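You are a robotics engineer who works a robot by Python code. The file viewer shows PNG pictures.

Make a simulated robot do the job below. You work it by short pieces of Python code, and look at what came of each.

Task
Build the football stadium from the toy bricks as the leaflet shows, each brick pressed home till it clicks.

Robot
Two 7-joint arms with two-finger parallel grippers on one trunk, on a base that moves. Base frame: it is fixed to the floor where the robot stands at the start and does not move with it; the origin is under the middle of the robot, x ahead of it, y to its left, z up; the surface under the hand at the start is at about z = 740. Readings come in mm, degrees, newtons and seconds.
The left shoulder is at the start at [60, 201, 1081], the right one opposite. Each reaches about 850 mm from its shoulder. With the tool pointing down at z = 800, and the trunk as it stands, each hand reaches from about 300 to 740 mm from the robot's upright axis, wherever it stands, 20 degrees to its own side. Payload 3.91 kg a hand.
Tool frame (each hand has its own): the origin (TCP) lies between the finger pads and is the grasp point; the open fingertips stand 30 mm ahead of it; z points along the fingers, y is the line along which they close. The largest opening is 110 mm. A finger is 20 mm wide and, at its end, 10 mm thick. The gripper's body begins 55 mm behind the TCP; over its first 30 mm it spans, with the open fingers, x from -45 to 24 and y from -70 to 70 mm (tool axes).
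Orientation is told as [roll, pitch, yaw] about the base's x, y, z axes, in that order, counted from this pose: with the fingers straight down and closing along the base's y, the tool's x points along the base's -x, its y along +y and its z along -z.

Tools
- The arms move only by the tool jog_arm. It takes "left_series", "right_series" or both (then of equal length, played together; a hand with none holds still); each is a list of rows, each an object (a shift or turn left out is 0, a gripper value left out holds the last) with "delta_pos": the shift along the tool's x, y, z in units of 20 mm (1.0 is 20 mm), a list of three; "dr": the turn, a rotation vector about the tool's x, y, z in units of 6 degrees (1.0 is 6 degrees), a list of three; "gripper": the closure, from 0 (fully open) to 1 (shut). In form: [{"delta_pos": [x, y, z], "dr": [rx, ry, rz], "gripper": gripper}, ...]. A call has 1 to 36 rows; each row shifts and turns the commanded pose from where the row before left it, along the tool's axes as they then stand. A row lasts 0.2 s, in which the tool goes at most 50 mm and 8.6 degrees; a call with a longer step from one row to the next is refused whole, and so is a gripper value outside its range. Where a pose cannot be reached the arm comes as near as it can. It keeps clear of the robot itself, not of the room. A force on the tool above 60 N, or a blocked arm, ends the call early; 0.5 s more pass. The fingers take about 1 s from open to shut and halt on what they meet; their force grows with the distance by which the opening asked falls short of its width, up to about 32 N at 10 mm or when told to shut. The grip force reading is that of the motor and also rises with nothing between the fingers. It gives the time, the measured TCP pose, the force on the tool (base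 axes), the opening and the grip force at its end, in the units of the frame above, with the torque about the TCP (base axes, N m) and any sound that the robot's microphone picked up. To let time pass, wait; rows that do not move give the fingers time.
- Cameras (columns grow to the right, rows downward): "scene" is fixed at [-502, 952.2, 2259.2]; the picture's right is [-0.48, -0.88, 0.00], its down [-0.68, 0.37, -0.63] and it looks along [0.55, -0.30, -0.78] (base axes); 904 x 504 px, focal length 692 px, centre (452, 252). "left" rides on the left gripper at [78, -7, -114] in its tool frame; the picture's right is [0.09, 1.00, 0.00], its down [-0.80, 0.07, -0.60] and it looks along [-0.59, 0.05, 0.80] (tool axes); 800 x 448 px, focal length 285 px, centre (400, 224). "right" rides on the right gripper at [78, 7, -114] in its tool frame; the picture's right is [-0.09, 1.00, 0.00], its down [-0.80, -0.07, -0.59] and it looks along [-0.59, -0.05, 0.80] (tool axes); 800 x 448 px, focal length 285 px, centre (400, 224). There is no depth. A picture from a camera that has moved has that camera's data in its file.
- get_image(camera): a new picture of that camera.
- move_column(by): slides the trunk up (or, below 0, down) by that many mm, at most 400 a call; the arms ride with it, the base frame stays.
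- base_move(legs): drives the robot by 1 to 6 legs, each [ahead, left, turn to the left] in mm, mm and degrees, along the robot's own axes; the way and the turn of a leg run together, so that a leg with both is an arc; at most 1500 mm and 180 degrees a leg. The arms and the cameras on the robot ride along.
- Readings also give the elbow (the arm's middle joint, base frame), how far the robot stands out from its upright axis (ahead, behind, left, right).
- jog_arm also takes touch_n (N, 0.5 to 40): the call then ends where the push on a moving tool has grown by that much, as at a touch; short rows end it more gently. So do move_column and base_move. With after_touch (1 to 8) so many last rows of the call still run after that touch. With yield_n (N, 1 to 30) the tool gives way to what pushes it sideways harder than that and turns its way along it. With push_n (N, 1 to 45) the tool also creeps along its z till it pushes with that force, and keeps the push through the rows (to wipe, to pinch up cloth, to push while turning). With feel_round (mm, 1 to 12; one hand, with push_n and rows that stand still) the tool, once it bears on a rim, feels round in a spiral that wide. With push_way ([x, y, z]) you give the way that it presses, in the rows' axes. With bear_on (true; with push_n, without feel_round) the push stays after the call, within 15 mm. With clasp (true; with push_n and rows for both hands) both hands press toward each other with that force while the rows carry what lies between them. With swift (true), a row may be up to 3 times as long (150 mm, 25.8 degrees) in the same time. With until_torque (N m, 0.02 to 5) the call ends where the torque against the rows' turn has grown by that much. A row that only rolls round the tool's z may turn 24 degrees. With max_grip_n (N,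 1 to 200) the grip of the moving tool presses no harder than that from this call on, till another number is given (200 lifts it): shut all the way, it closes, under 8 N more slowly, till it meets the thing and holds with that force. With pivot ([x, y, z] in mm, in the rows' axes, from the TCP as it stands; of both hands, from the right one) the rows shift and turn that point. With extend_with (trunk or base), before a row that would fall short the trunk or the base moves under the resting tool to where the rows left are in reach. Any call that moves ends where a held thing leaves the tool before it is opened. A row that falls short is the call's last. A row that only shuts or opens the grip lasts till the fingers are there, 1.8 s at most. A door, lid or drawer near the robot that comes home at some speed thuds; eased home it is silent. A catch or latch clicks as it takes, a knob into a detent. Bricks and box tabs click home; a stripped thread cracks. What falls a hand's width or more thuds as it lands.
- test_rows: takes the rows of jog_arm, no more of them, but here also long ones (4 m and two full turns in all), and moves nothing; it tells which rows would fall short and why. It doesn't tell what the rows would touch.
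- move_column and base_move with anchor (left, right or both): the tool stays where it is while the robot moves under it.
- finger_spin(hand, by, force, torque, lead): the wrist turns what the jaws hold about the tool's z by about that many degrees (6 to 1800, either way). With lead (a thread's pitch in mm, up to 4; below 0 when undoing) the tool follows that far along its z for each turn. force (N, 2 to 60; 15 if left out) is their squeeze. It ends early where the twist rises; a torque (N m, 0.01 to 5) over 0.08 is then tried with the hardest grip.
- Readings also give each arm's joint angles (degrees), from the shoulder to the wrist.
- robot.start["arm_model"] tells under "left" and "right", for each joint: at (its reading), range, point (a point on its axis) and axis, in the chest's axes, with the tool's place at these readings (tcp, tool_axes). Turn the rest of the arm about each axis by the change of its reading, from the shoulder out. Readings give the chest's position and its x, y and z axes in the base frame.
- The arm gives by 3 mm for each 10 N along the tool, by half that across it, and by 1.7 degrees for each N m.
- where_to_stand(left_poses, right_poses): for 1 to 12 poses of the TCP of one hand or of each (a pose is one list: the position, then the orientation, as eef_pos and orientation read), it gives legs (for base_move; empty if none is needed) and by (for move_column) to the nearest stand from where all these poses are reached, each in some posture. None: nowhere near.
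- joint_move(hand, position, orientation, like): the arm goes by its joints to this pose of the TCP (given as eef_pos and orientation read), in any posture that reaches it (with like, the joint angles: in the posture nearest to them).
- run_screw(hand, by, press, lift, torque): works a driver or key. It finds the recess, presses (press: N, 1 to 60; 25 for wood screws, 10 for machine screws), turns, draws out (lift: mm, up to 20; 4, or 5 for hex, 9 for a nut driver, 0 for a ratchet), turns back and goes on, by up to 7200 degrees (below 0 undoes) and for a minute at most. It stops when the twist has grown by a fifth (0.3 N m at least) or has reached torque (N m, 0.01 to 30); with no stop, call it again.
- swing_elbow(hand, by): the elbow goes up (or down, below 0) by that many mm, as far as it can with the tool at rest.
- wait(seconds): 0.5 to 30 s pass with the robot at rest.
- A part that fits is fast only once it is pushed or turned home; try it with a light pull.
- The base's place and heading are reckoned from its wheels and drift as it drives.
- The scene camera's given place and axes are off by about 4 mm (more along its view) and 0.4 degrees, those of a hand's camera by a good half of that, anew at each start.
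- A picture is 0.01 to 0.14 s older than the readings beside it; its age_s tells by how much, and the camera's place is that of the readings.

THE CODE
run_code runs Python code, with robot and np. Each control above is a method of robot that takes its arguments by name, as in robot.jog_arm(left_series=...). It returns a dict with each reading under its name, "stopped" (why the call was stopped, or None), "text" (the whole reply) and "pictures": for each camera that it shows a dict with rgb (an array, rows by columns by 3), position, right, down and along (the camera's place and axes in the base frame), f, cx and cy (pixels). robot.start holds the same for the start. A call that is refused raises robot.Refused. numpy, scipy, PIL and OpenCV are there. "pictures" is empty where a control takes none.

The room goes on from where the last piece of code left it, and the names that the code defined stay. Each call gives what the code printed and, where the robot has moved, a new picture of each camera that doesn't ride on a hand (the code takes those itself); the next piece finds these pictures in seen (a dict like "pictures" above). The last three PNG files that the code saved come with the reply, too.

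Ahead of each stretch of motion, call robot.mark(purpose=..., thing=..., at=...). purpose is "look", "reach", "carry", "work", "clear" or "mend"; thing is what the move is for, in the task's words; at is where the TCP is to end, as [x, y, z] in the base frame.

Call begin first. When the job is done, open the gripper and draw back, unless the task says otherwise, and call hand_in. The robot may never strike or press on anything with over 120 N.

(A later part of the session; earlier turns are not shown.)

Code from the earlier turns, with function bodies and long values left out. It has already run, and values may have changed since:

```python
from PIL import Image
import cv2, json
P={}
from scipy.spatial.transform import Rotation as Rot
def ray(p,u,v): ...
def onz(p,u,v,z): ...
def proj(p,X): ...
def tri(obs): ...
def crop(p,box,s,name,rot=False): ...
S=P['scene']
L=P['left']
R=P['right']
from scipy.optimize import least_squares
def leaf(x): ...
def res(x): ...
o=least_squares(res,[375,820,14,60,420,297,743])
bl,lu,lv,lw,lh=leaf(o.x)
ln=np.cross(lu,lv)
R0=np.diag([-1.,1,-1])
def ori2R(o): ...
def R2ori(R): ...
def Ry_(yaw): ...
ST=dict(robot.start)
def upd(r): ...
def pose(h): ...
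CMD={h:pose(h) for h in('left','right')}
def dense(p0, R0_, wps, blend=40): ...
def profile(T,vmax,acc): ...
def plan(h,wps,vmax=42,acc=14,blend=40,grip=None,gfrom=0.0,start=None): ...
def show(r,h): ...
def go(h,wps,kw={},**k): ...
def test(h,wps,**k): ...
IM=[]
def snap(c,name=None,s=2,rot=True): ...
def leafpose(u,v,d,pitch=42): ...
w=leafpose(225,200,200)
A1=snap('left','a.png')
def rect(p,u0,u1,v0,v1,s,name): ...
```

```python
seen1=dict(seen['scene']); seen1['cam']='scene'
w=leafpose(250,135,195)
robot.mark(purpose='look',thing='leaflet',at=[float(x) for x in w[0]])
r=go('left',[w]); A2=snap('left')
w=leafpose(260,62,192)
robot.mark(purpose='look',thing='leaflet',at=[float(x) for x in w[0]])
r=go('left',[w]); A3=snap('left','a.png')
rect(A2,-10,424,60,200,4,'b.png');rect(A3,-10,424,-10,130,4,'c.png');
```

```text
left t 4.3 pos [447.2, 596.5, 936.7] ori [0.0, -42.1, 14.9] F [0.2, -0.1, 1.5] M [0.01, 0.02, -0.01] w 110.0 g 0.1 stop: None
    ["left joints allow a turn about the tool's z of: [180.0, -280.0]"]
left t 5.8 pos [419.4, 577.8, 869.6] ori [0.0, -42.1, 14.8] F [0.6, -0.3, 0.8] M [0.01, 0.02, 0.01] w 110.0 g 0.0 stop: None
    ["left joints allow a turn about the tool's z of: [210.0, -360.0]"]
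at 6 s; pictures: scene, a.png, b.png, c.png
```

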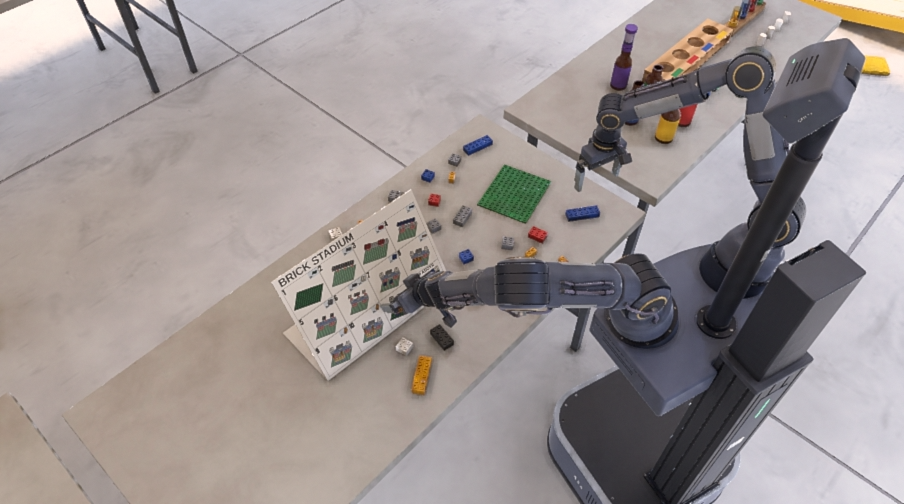

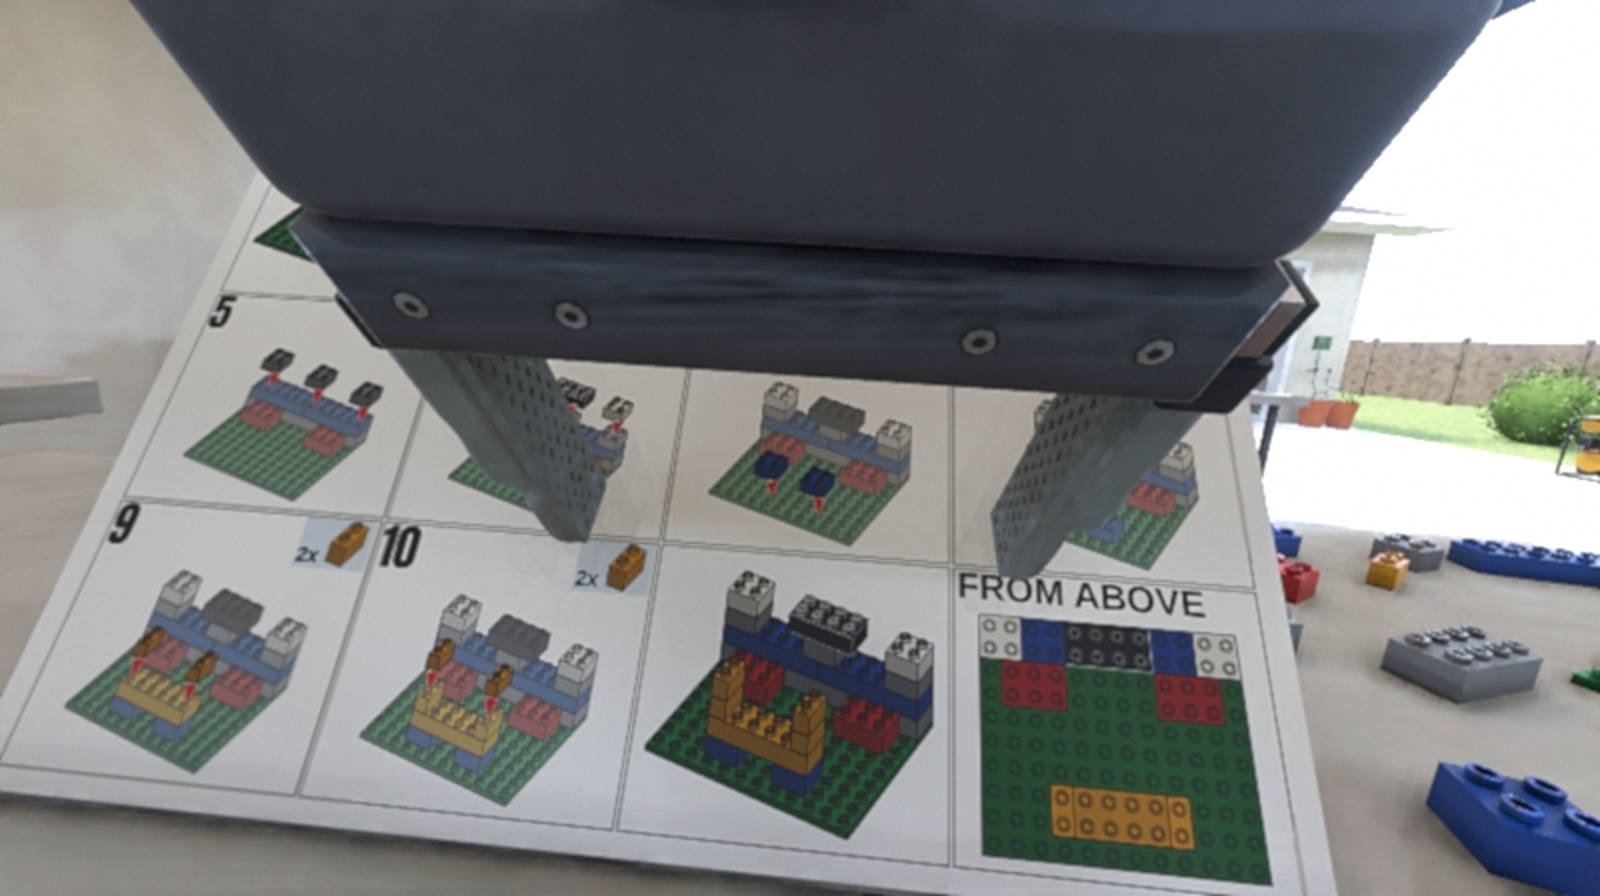

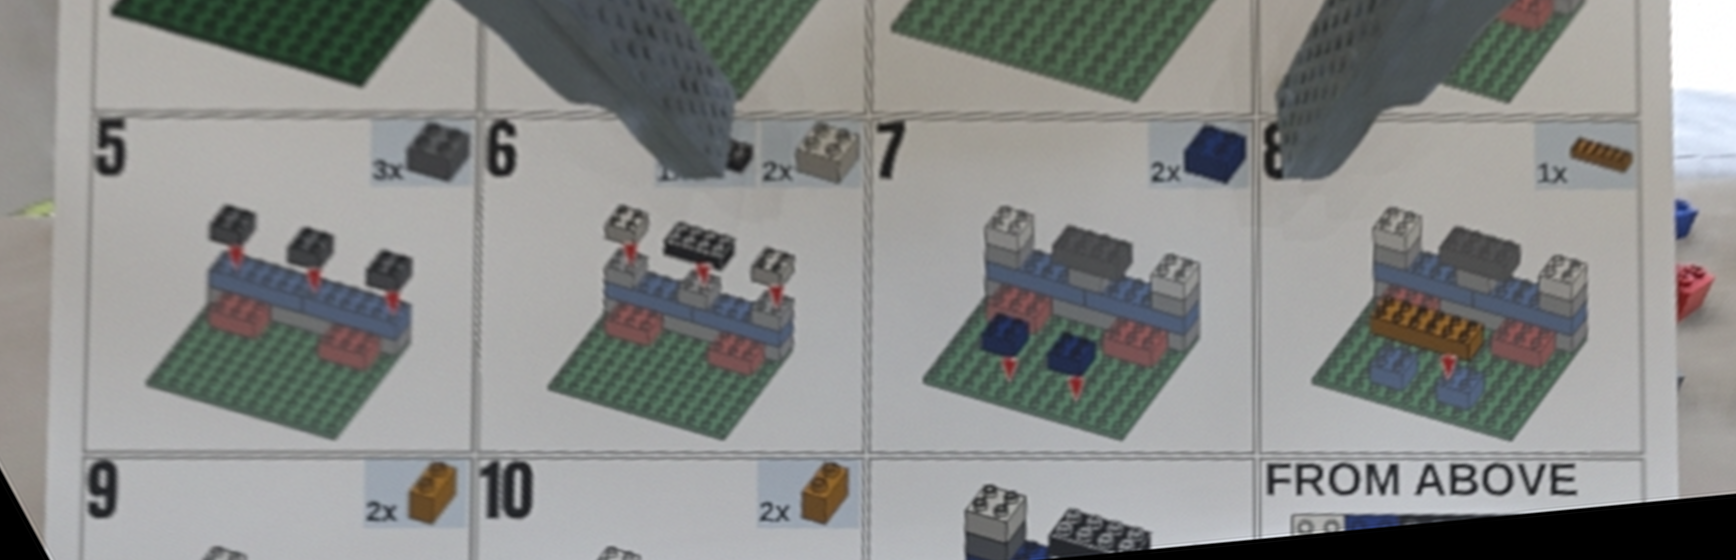

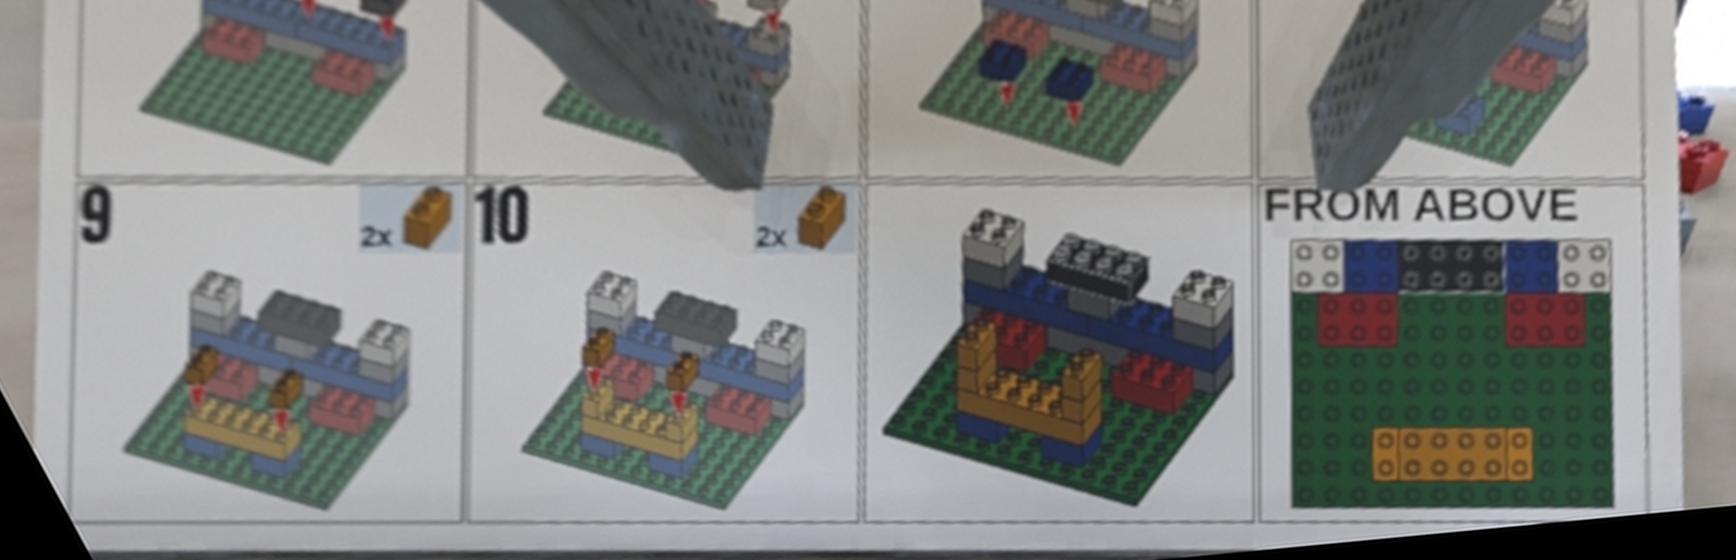

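```python
seen2=dict(seen['scene']); seen2['cam']='scene'
rect(A3,205,410,-3,88,9,'a.png');rect(A2,10,410,85,175,4.5,'b.png')
crop(seen2,(370,115,640,300),6,'c.png')
```

```text
at 6 s; pictures: a.png, b.png, c.png
```

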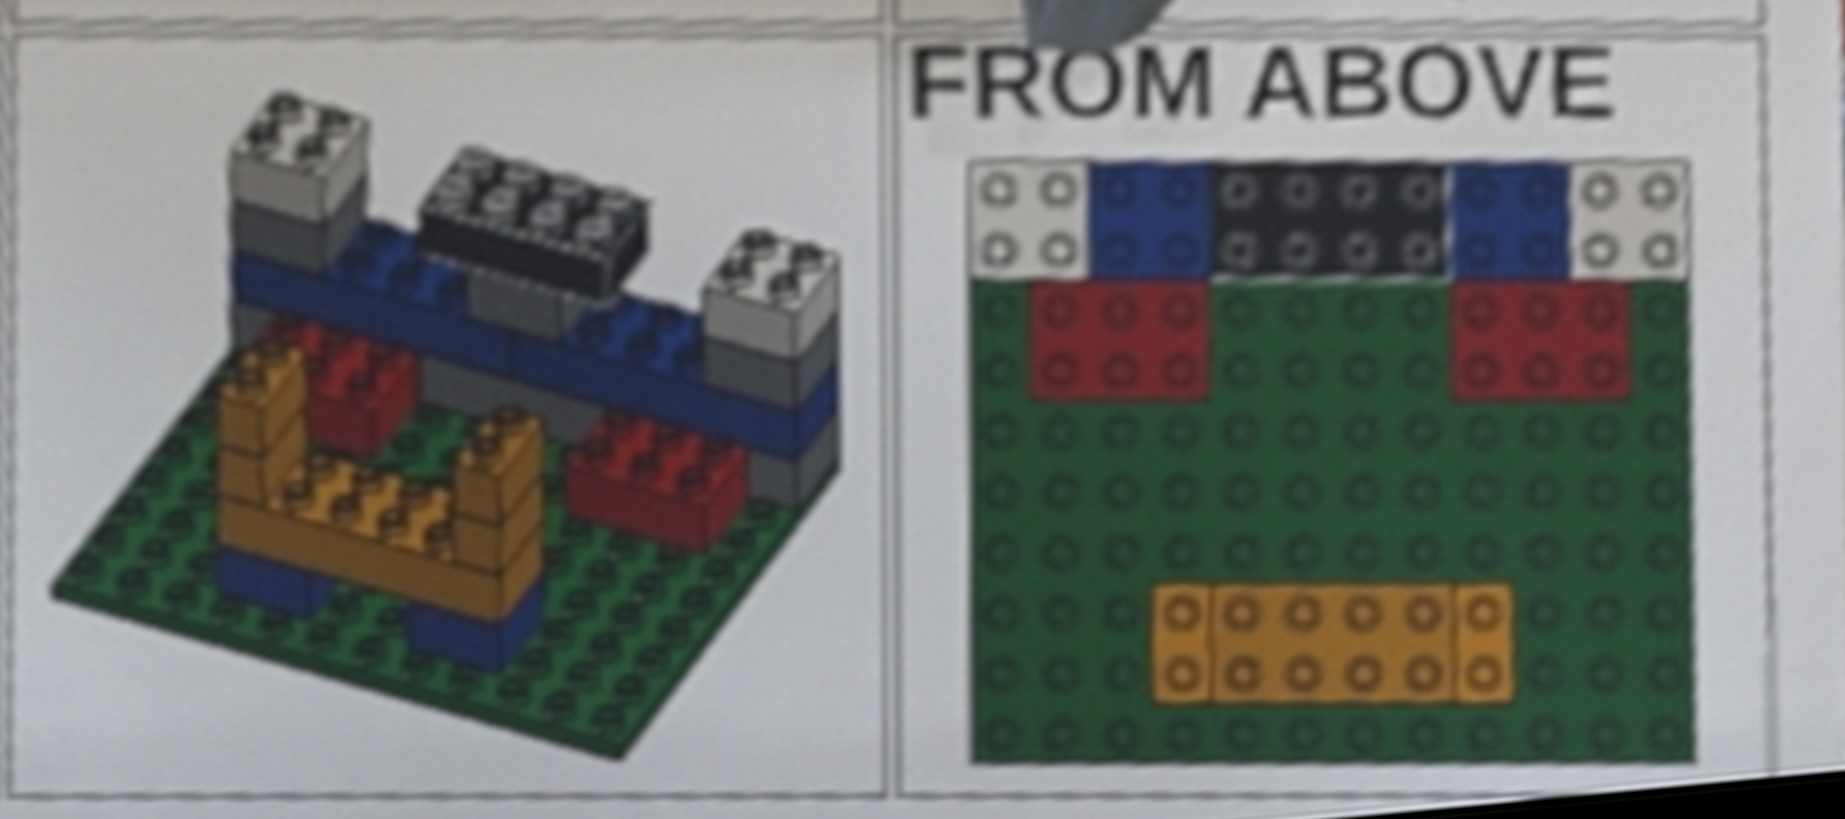

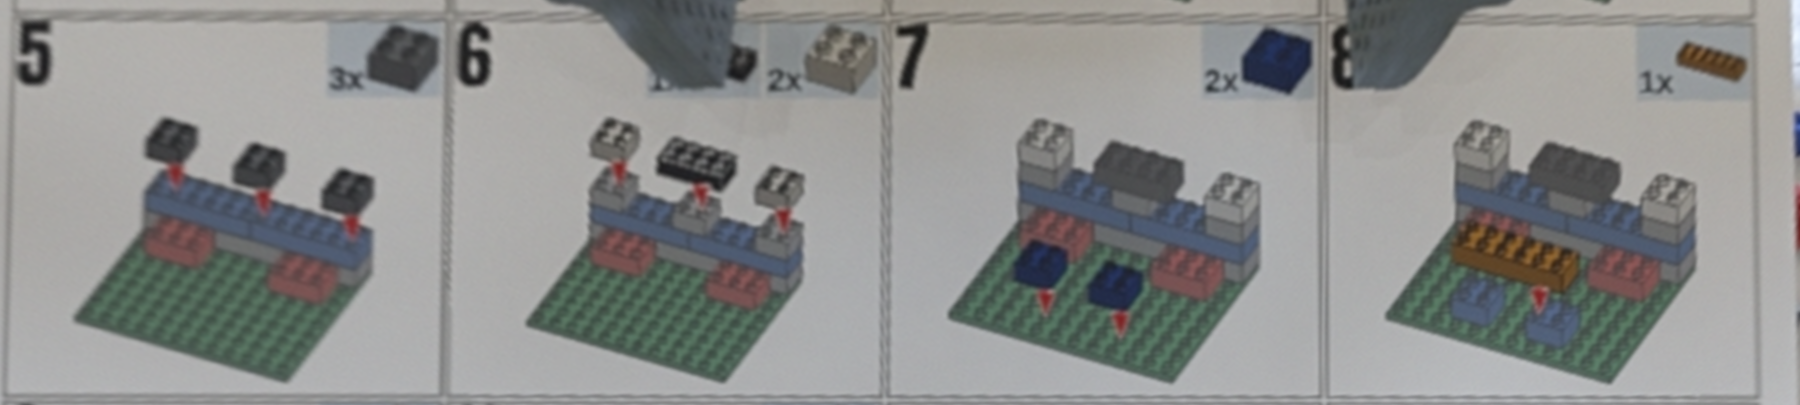

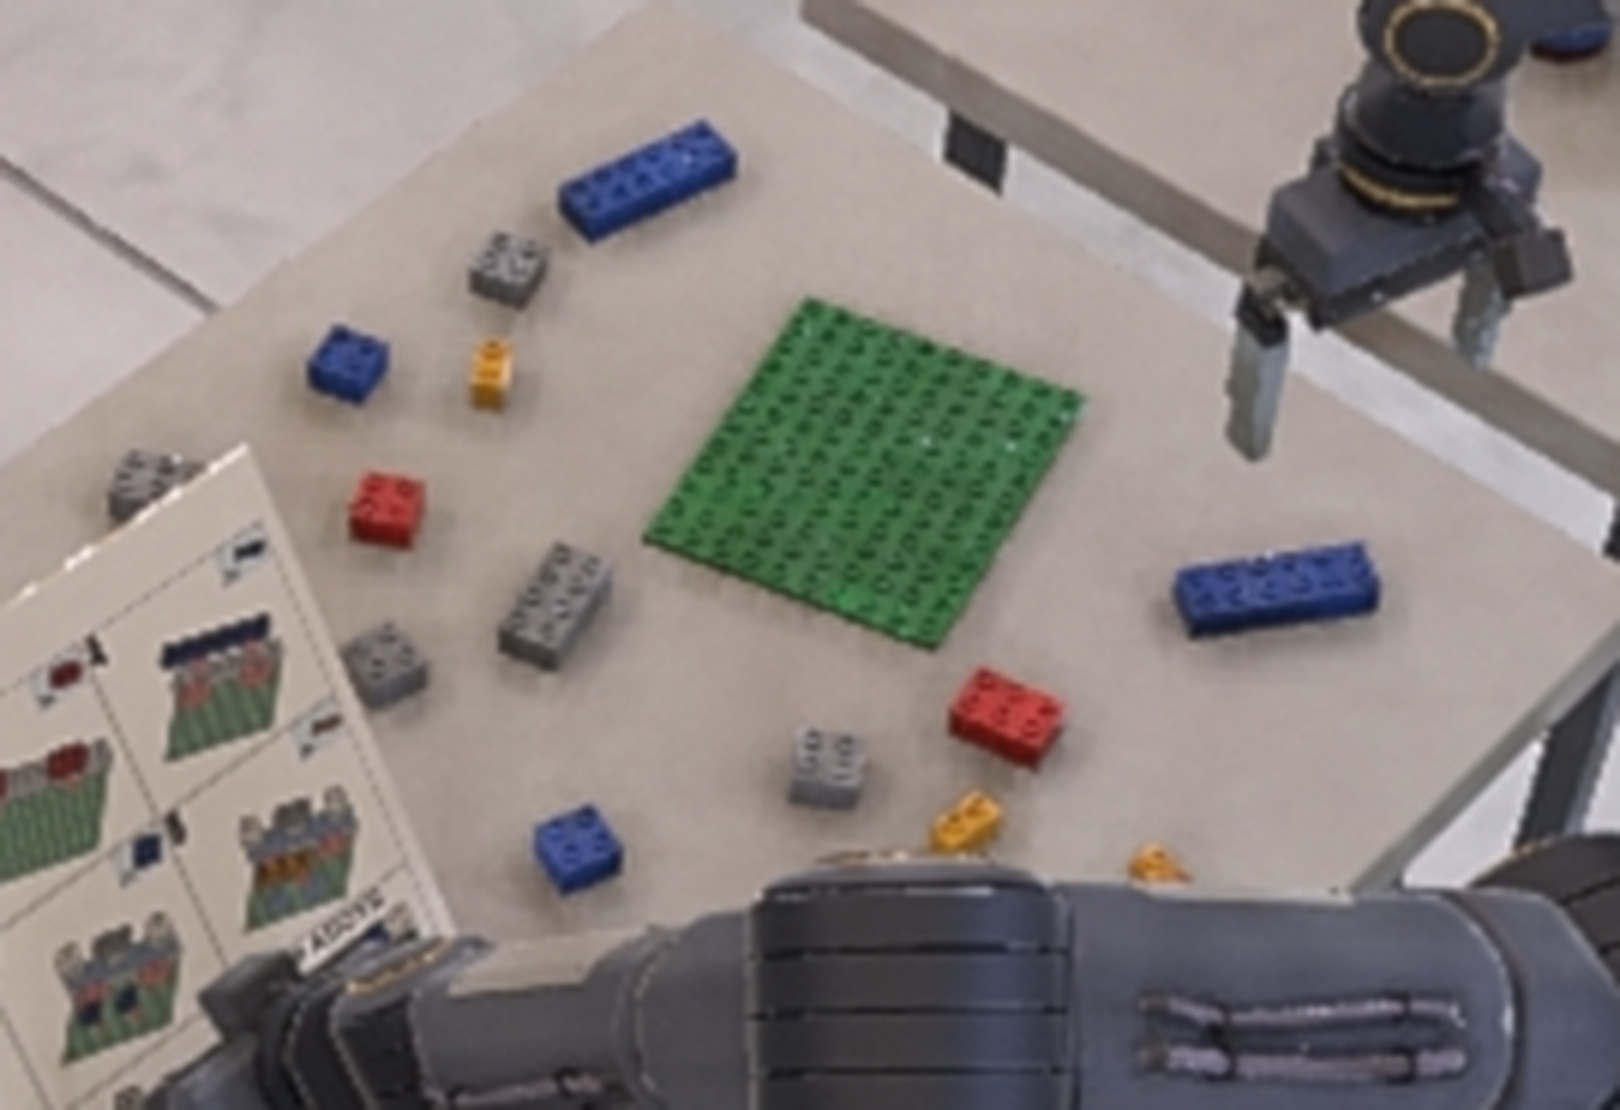

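```python
def c2(u,v): return (370+u/6,115+v/6)
pc=[onz(seen2,*c2(*uv),743) for uv in [(806,296),(1086,398),(937,648),(643,540)]]
print(np.round(pc)); print([np.linalg.norm(pc[i]-pc[(i+1)%4]) for i in range(4)])
for n,uv in dict(far_r=(480,114),near_r=(645,211),near_l=(352,503),far_l=(63,414)).items(): print(n,onz(seen2,*uv,740).round())
def ortho(p,x0,x1,y0,y1,z,s,name=None,grid=100):
    Y,X=np.meshgrid(np.arange(y1,y0,-1/s),np.arange(x1,x0,-1/s))
    W=np.stack([X,Y,np.full_like(X,z)],-1)
    uv=proj(p,W).astype(np.float32)-0.5
    im=cv2.remap(p['rgb'],uv[...,0],uv[...,1],cv2.INTER_CUBIC).copy()
    im[((W-p['position'])@p['along'])<=0]=0
    if grid:
        for x in range(int(np.ceil(x0/grid)*grid),int(x1),grid):
            cv2.line(im,(0,int((x1-x)*s)),(im.shape[1],int((x1-x)*s)),(0,255,255),1); cv2.putText(im,str(x),(2,int((x1-x)*s)-2),0,0.5,(0,0,0),1)
        for y in range(int(np.ceil(y0/grid)*grid),int(y1),grid):
            cv2.line(im,(int((y1-y)*s),0),(int((y1-y)*s),im.shape[0]),(0,255,255),1); cv2.putText(im,str(y),(int((y1-y)*s)+2,14),0,0.5,(0,0,0),1)
    if name: Image.fromarray(im).save(name)
    return im
ortho(S,150,1150,-350,950,759,1.3,'a.png');ortho(seen2,150,1150,-350,950,759,1.3,'b.png');ortho(R,150,1150,-350,950,759,1.3,'c.png');
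```

```text
[[814.  43. 743.]
 [681. -44. 743.]
 [573. 116. 743.]
 [704. 206. 743.]]
[np.float64(159.11331027727977), np.float64(192.72705621963166), np.float64(158.82074531700286), np.float64(196.46982930637546)]
far_r [1065.  -14.  740.]
near_r [ 446. -221.  740.]
near_l [ 68. 889. 740.]
far_l [ 592. 1407.  740.]
at 6 s; pictures: a.png, b.png, c.png
```

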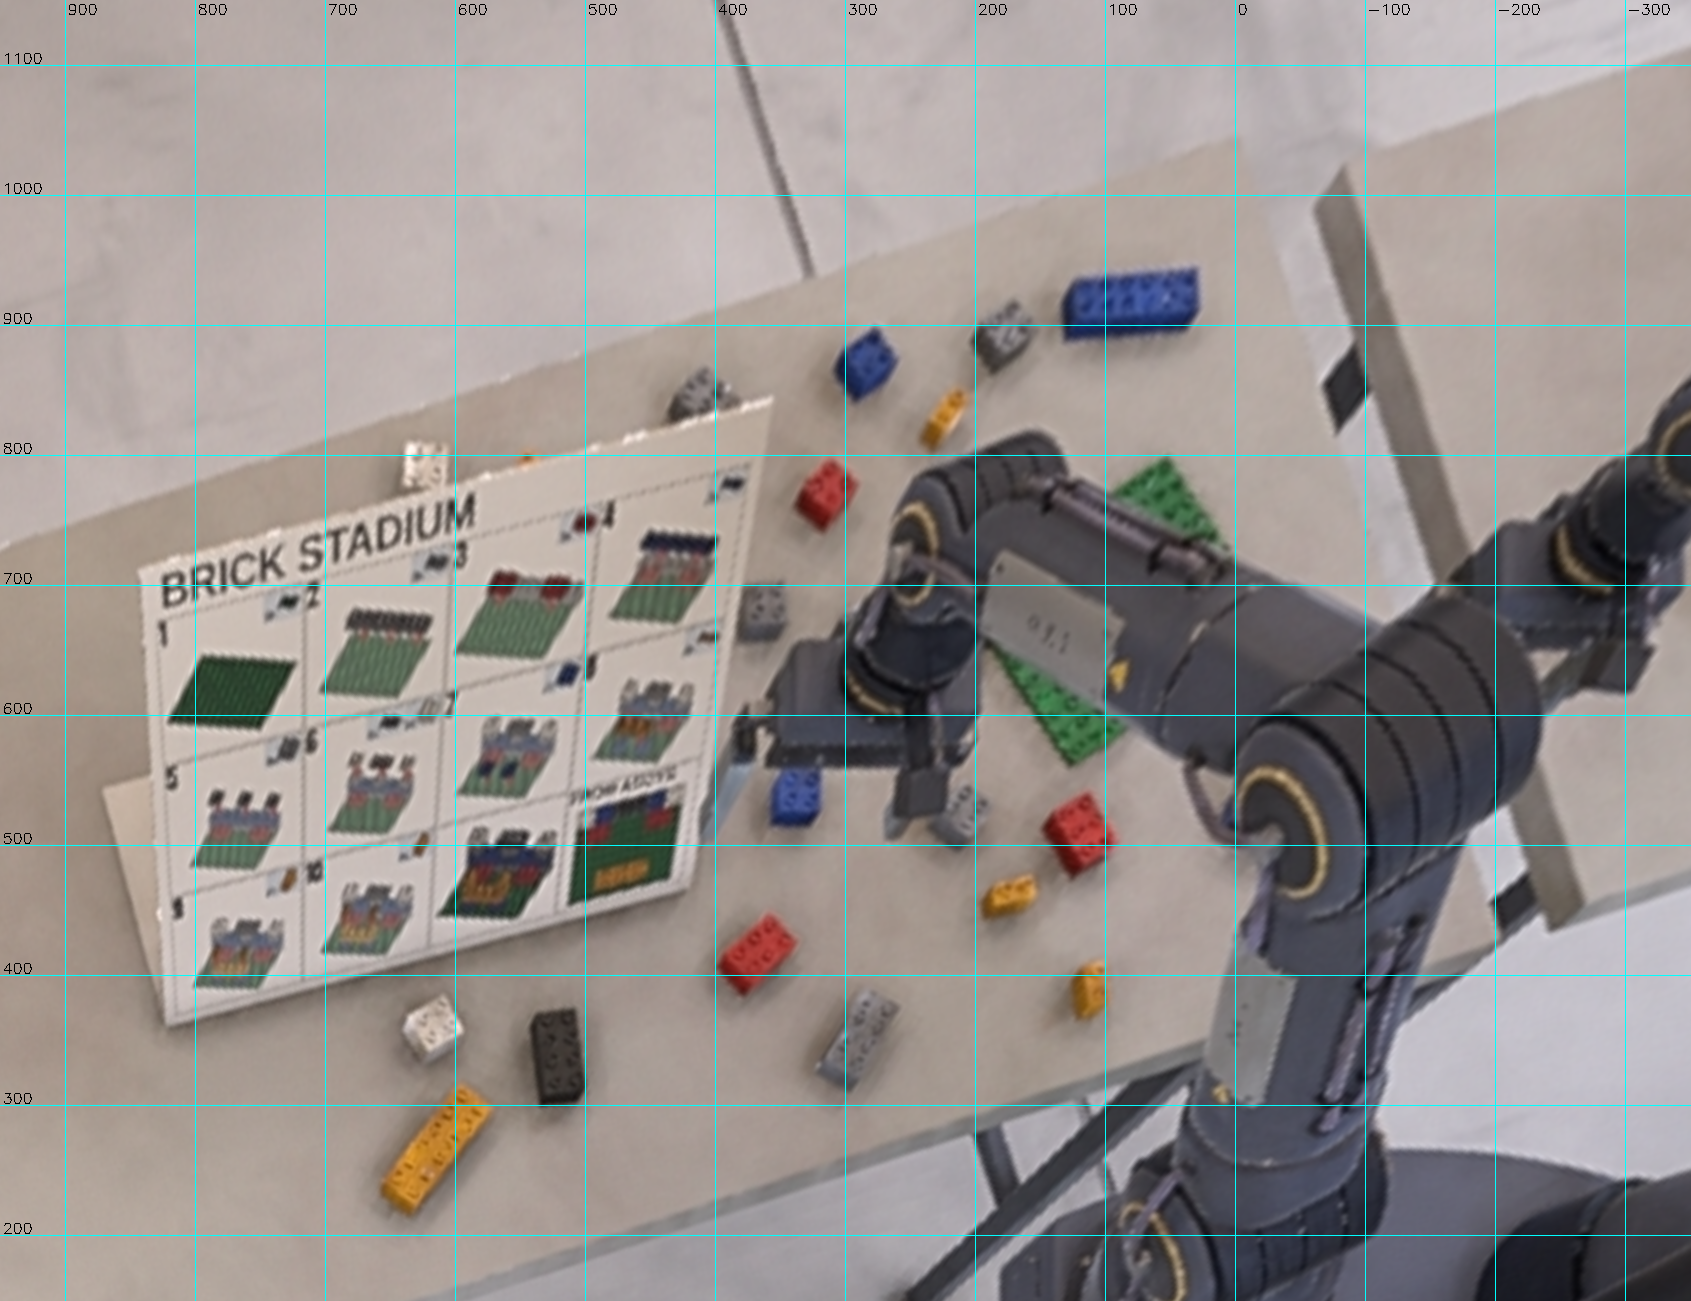

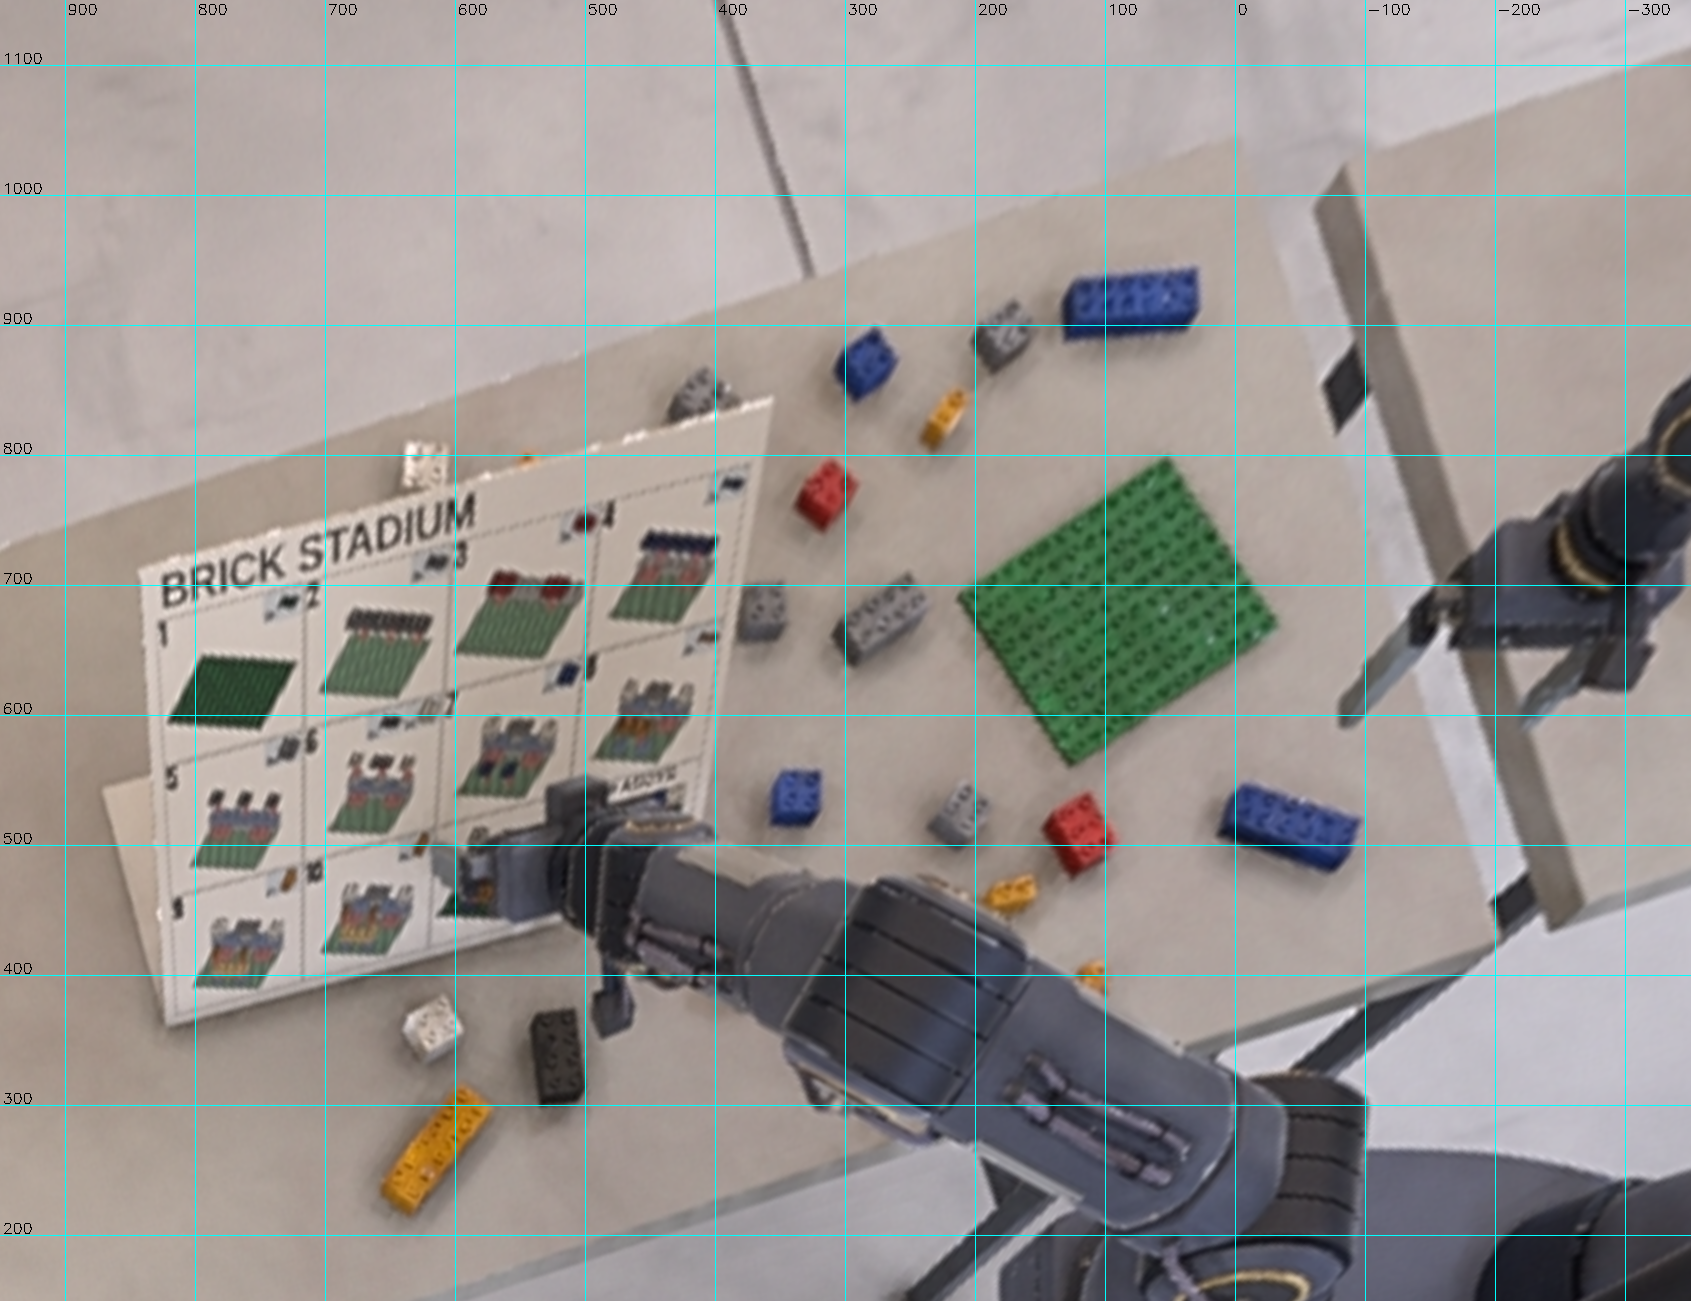

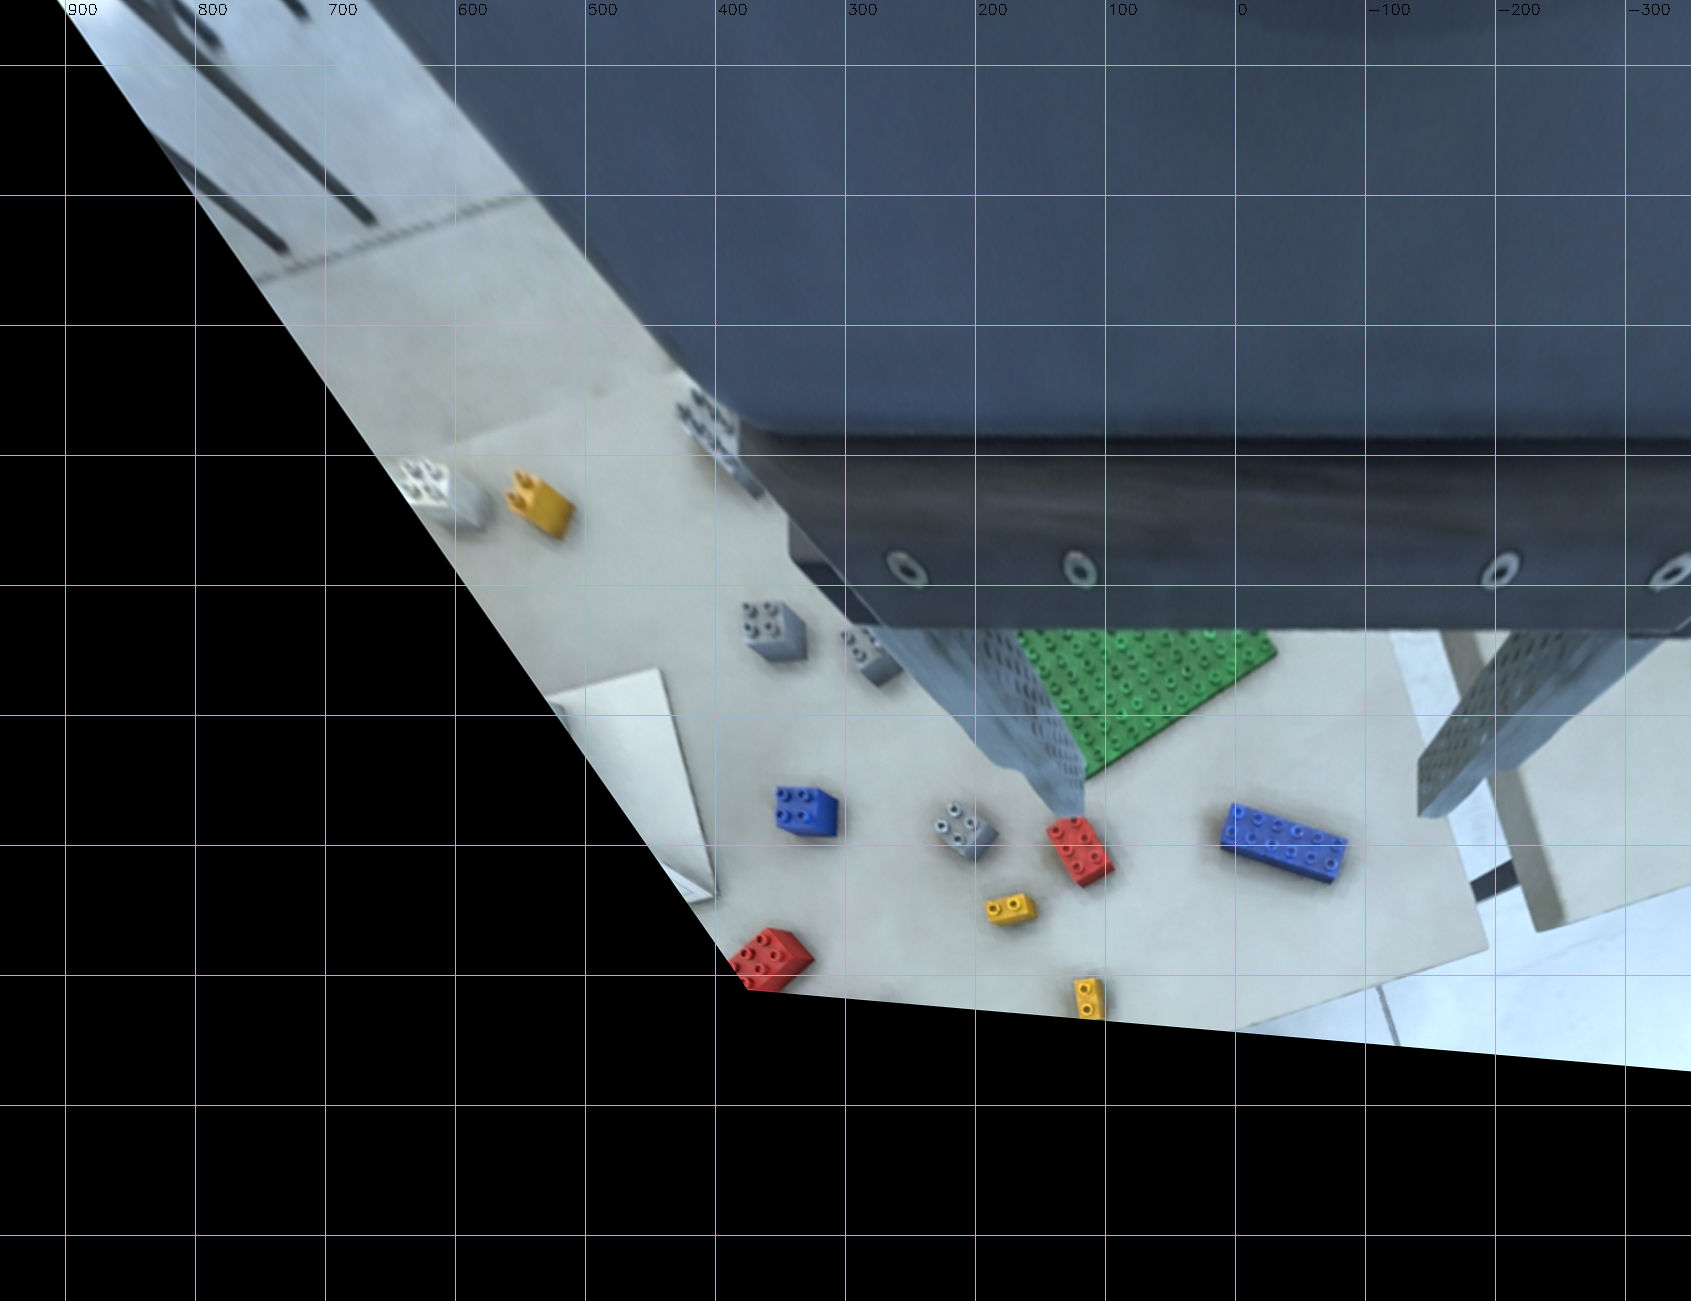

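```python
crop(S,(500,180,860,504),4,'a.png')
print('leg',onz(S,575,349,0),'leg2',onz(S,627,257,0))
for z in (200,250,300,350): print(z,[onz(S,*uv,z).round() for uv in [(556,420),(566,396),(612,370),(560,450)]])
for z in (880,920,940): print(z,[onz(S,*uv,z).round() for uv in [(591,325),(660,412),(712,243),(640,262)]])
import time
t=time.time()
r=robot.where_to_stand(left_poses=[[230,150,777,0,0,0]]); print({k:v for k,v in r.items() if k!='pictures'},time.time()-t)
```

```text
leg [ 474.33982049 -112.54479198    0.        ] leg2 [ 736.5715545 -561.3454603    0.       ]
200 [array([200., 188., 200.]), array([255., 111., 200.]), array([261., -80., 200.]), array([111., 233., 200.])]
250 [array([183., 206., 250.]), array([237., 131., 250.]), array([242., -55., 250.]), array([ 96., 251., 250.])]
300 [array([166., 225., 300.]), array([218., 152., 300.]), array([224., -30., 300.]), array([ 81., 268., 300.])]
350 [array([149., 243., 350.]), array([200., 172., 350.]), array([205.,  -5., 350.]), array([ 66., 286., 350.])]
880 [array([130., 231., 880.]), array([-124.,  232.,  880.]), array([ 185., -194.,  880.]), array([225.,   9., 880.])]
920 [array([112., 252., 920.]), array([-135.,  253.,  920.]), array([ 165., -161.,  920.]), array([204.,  37., 920.])]
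940 [array([102., 262., 940.]), array([-141.,  264.,  940.]), array([ 155., -144.,  940.]), array([194.,  50., 940.])]
{'stopped': None, 'text': 'legs: [[-75.0, 0.0, 0.0]]\nby: 0.0', 'legs': [[-75.0, 0.0, 0.0]], 'by': 0.0} 0.32883143424987793
at 6 s; pictures: scene, a.png
```

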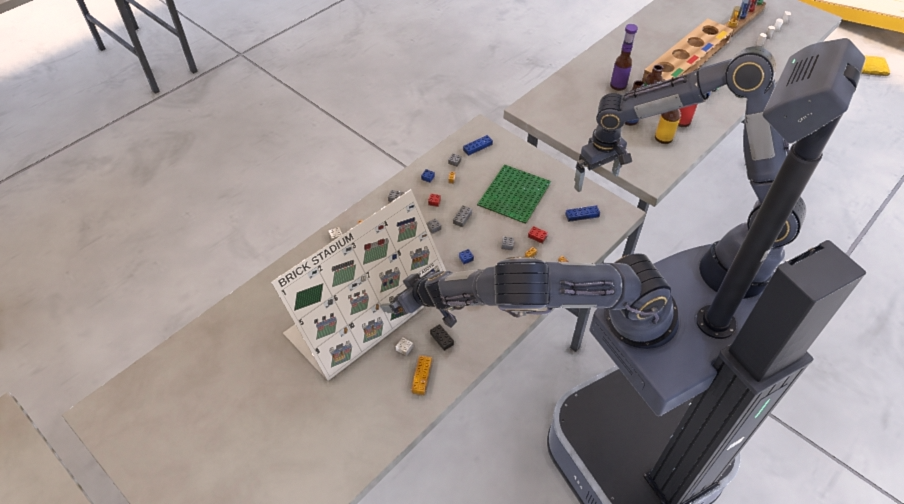

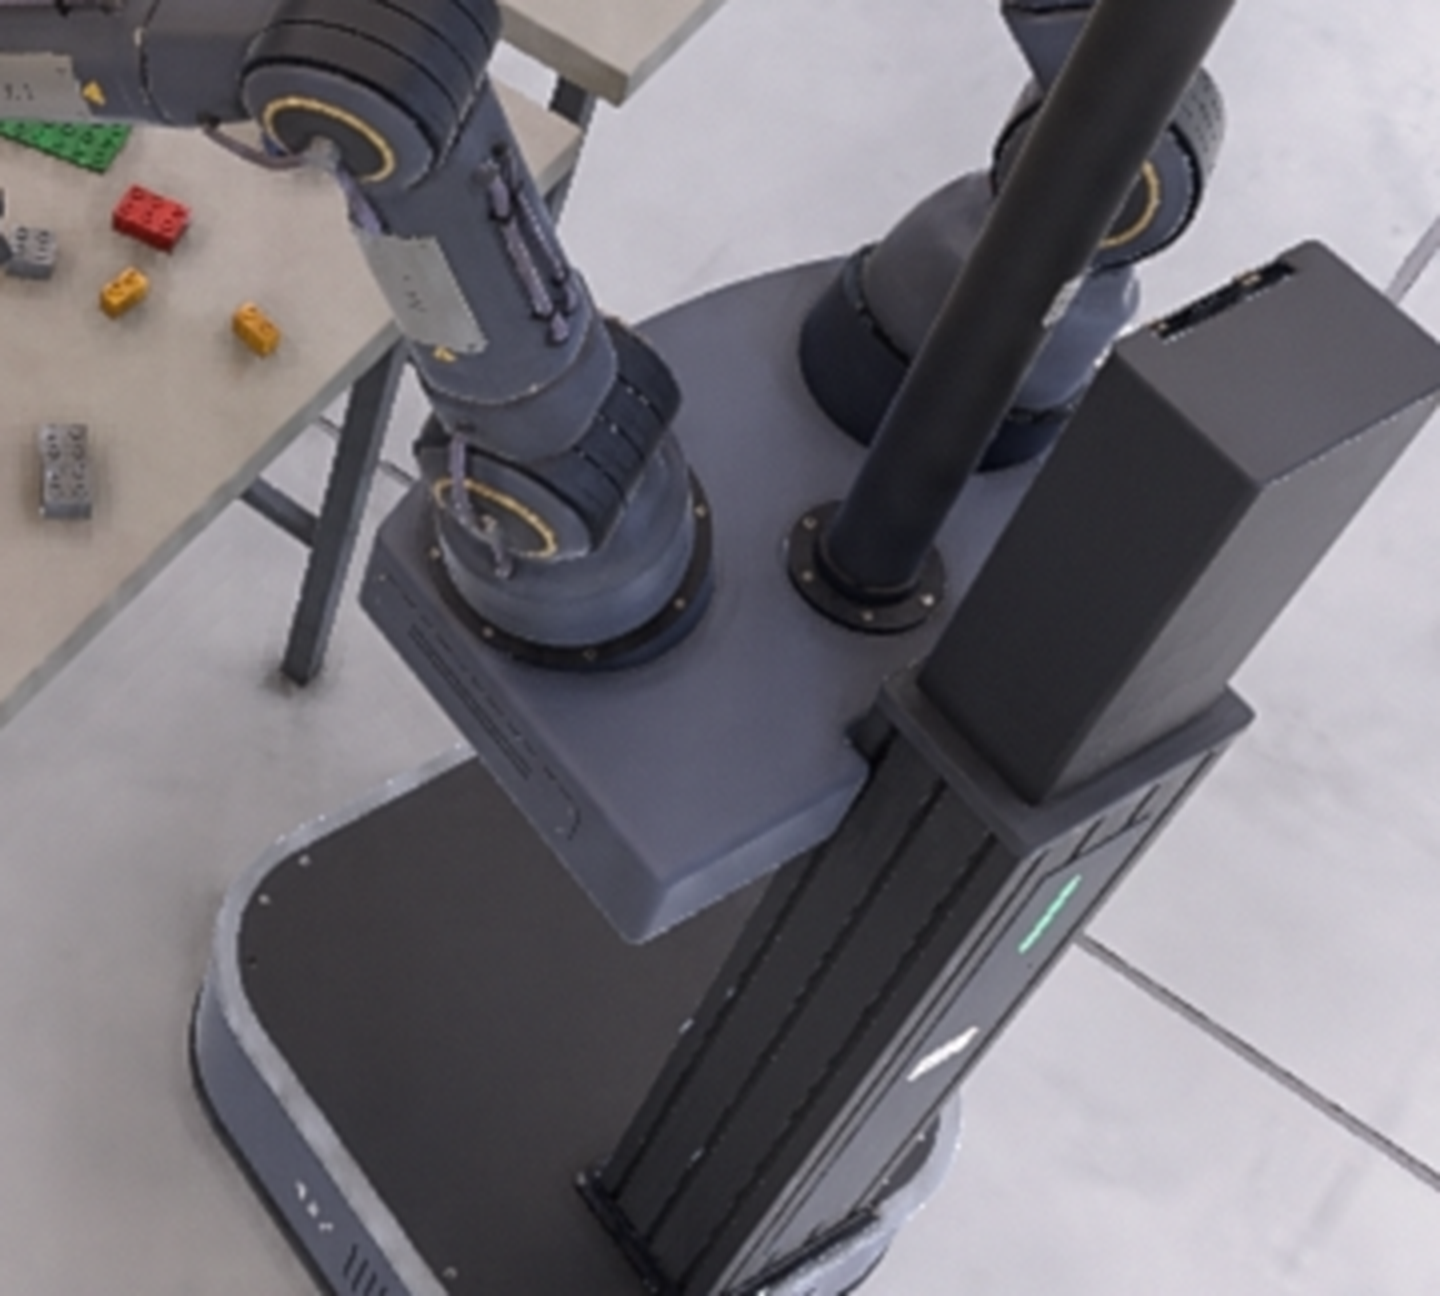

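```python
def wts(h,poses):
    r=robot.where_to_stand(**{h+'_poses':[[float(x) for x in p] for p in poses]}); return r.get('legs'),r.get('by')
for yaw in (0,90,-90):
    print('yaw',yaw)
    for y in (-100,0,100,200,300,400,500):
        print(y,[(x,wts('left',[[x,y,777,0,0,yaw]])) for x in (170,230,280)])
```

```text
yaw 0
-100 [(170, ([[-75.0, 0.0, 0.0]], -100.0)), (230, ([], -100.0)), (280, ([], -100.0))]
0 [(170, ([], -200.0)), (230, ([], -100.0)), (280, ([], -100.0))]
100 [(170, ([[-75.0, 0.0, 0.0]], -100.0)), (230, ([], -100.0)), (280, ([], -100.0))]
200 [(170, ([[-75.0, -75.0, 0.0]], 0.0)), (230, ([[0.0, -75.0, 0.0]], 0.0)), (280, ([], -100.0))]
300 [(170, ([[0.0, -75.0, 0.0]], 0.0)), (230, ([], 0.0)), (280, ([], 0.0))]
400 [(170, ([], 0.0)), (230, ([], 0.0)), (280, ([], 0.0))]
500 [(170, ([], 0.0)), (230, ([], 0.0)), (280, ([], 0.0))]
yaw 90
-100 [(170, ([[-150.0, 0.0, 0.0]], 0.0)), (230, ([[-75.0, 0.0, 0.0]], 0.0)), (280, ([], 0.0))]
0 [(170, ([], -200.0)), (230, ([[-75.0, 0.0, 0.0]], 0.0)), (280, ([], 0.0))]
100 [(170, ([[-150.0, 0.0, 0.0]], 0.0)), (230, ([[-75.0, 0.0, 0.0]], 0.0)), (280, ([], 0.0))]
200 [(170, ([[-75.0, -75.0, 0.0]], 0.0)), (230, ([[0.0, -75.0, 0.0]], 0.0)), (280, ([], 0.0))]
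300 [(170, ([[-75.0, 0.0, 0.0]], 0.0)), (230, ([], 0.0)), (280, ([], 0.0))]
400 [(170, ([], 0.0)), (230, ([], 0.0)), (280, ([], 0.0))]
500 [(170, ([], 0.0)), (230, ([], 0.0)), (280, ([], 0.0))]
yaw -90
-100 [(170, ([[-150.0, 0.0, 0.0]], 0.0)), (230, ([[-75.0, 0.0, 0.0]], 0.0)), (280, ([], 0.0))]
0 [(170, ([], -200.0)), (230, ([[-75.0, 0.0, 0.0]], 0.0)), (280, ([], 0.0))]
100 [(170, ([[-150.0, 0.0, 0.0]], 0.0)), (230, ([[-75.0, 0.0, 0.0]], 0.0)), (280, ([], 0.0))]
200 [(170, ([[-75.0, -75.0, 0.0]], 0.0)), (230, ([[0.0, -75.0, 0.0]], 0.0)), (280, ([], 0.0))]
300 [(170, ([[0.0, -75.0, 0.0]], 0.0)), (230, ([], 0.0)), (280, ([], 0.0))]
400 [(170, ([], 0.0)), (230, ([], 0.0)), (280, ([], 0.0))]
500 [(170, ([], 0.0)), (230, ([], 0.0)), (280, ([], 0.0))]
at 6 s; pictures: scene
```

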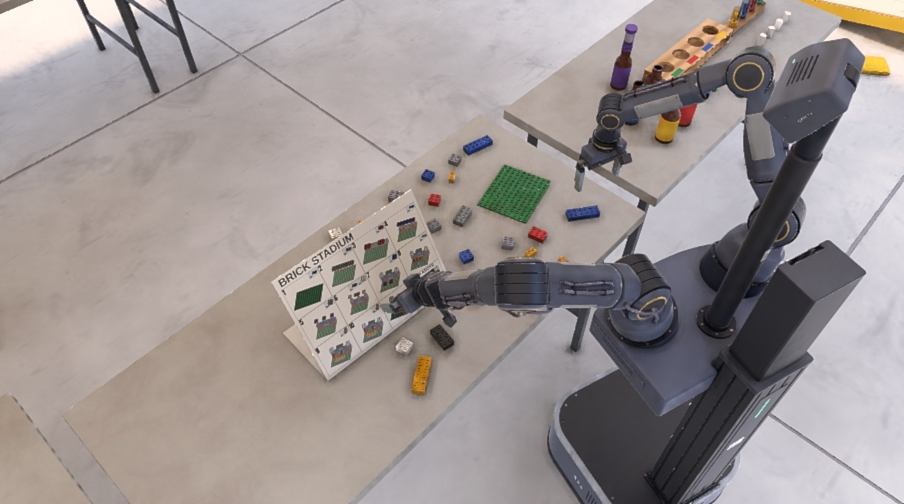

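```python
st=np.array([onz(L,u/2,v/2,763.7) for u,v in [(563,100),(592,119),(554,128),(580,146),(545,154),(570,171),(533,179),(561,196)]])
print(st.round(1)); c=st.mean(0); d=(st[6]+st[7]-st[0]-st[1])/2; print(c,np.linalg.norm(d),np.degrees(np.arctan2(d[1],d[0])))
ortho(L,220,560,80,680,761,3,'a.png',50)
yawG1=np.degrees(np.arctan2(d[1],d[0]))
wps=[([385,480,900],ori2R([0,-20,0])),([c[0],c[1],850],Ry_(yawG1))]
test('left',wps)
print(ST['left_joint angles'],ST['left_elbow'])
```

```text
[[318.8 301.7 763.7]
 [326.5 316.2 763.7]
 [332.8 294.6 763.7]
 [340.6 307.8 763.7]
 [346.6 287.3 763.7]
 [354.3 300.2 763.7]
 [360.6 278.  763.7]
 [368.6 292.9 763.7]]
[343.59926248 297.34826533 763.7       ] 48.0877319236778 -29.28853138337631
11 every row is in reach
[84.5, 39.0, 38.5, 101.8, 29.1, -0.6, -84.9] [81.3, 488.8, 1253.5]
at 6 s; pictures: scene, a.png
```

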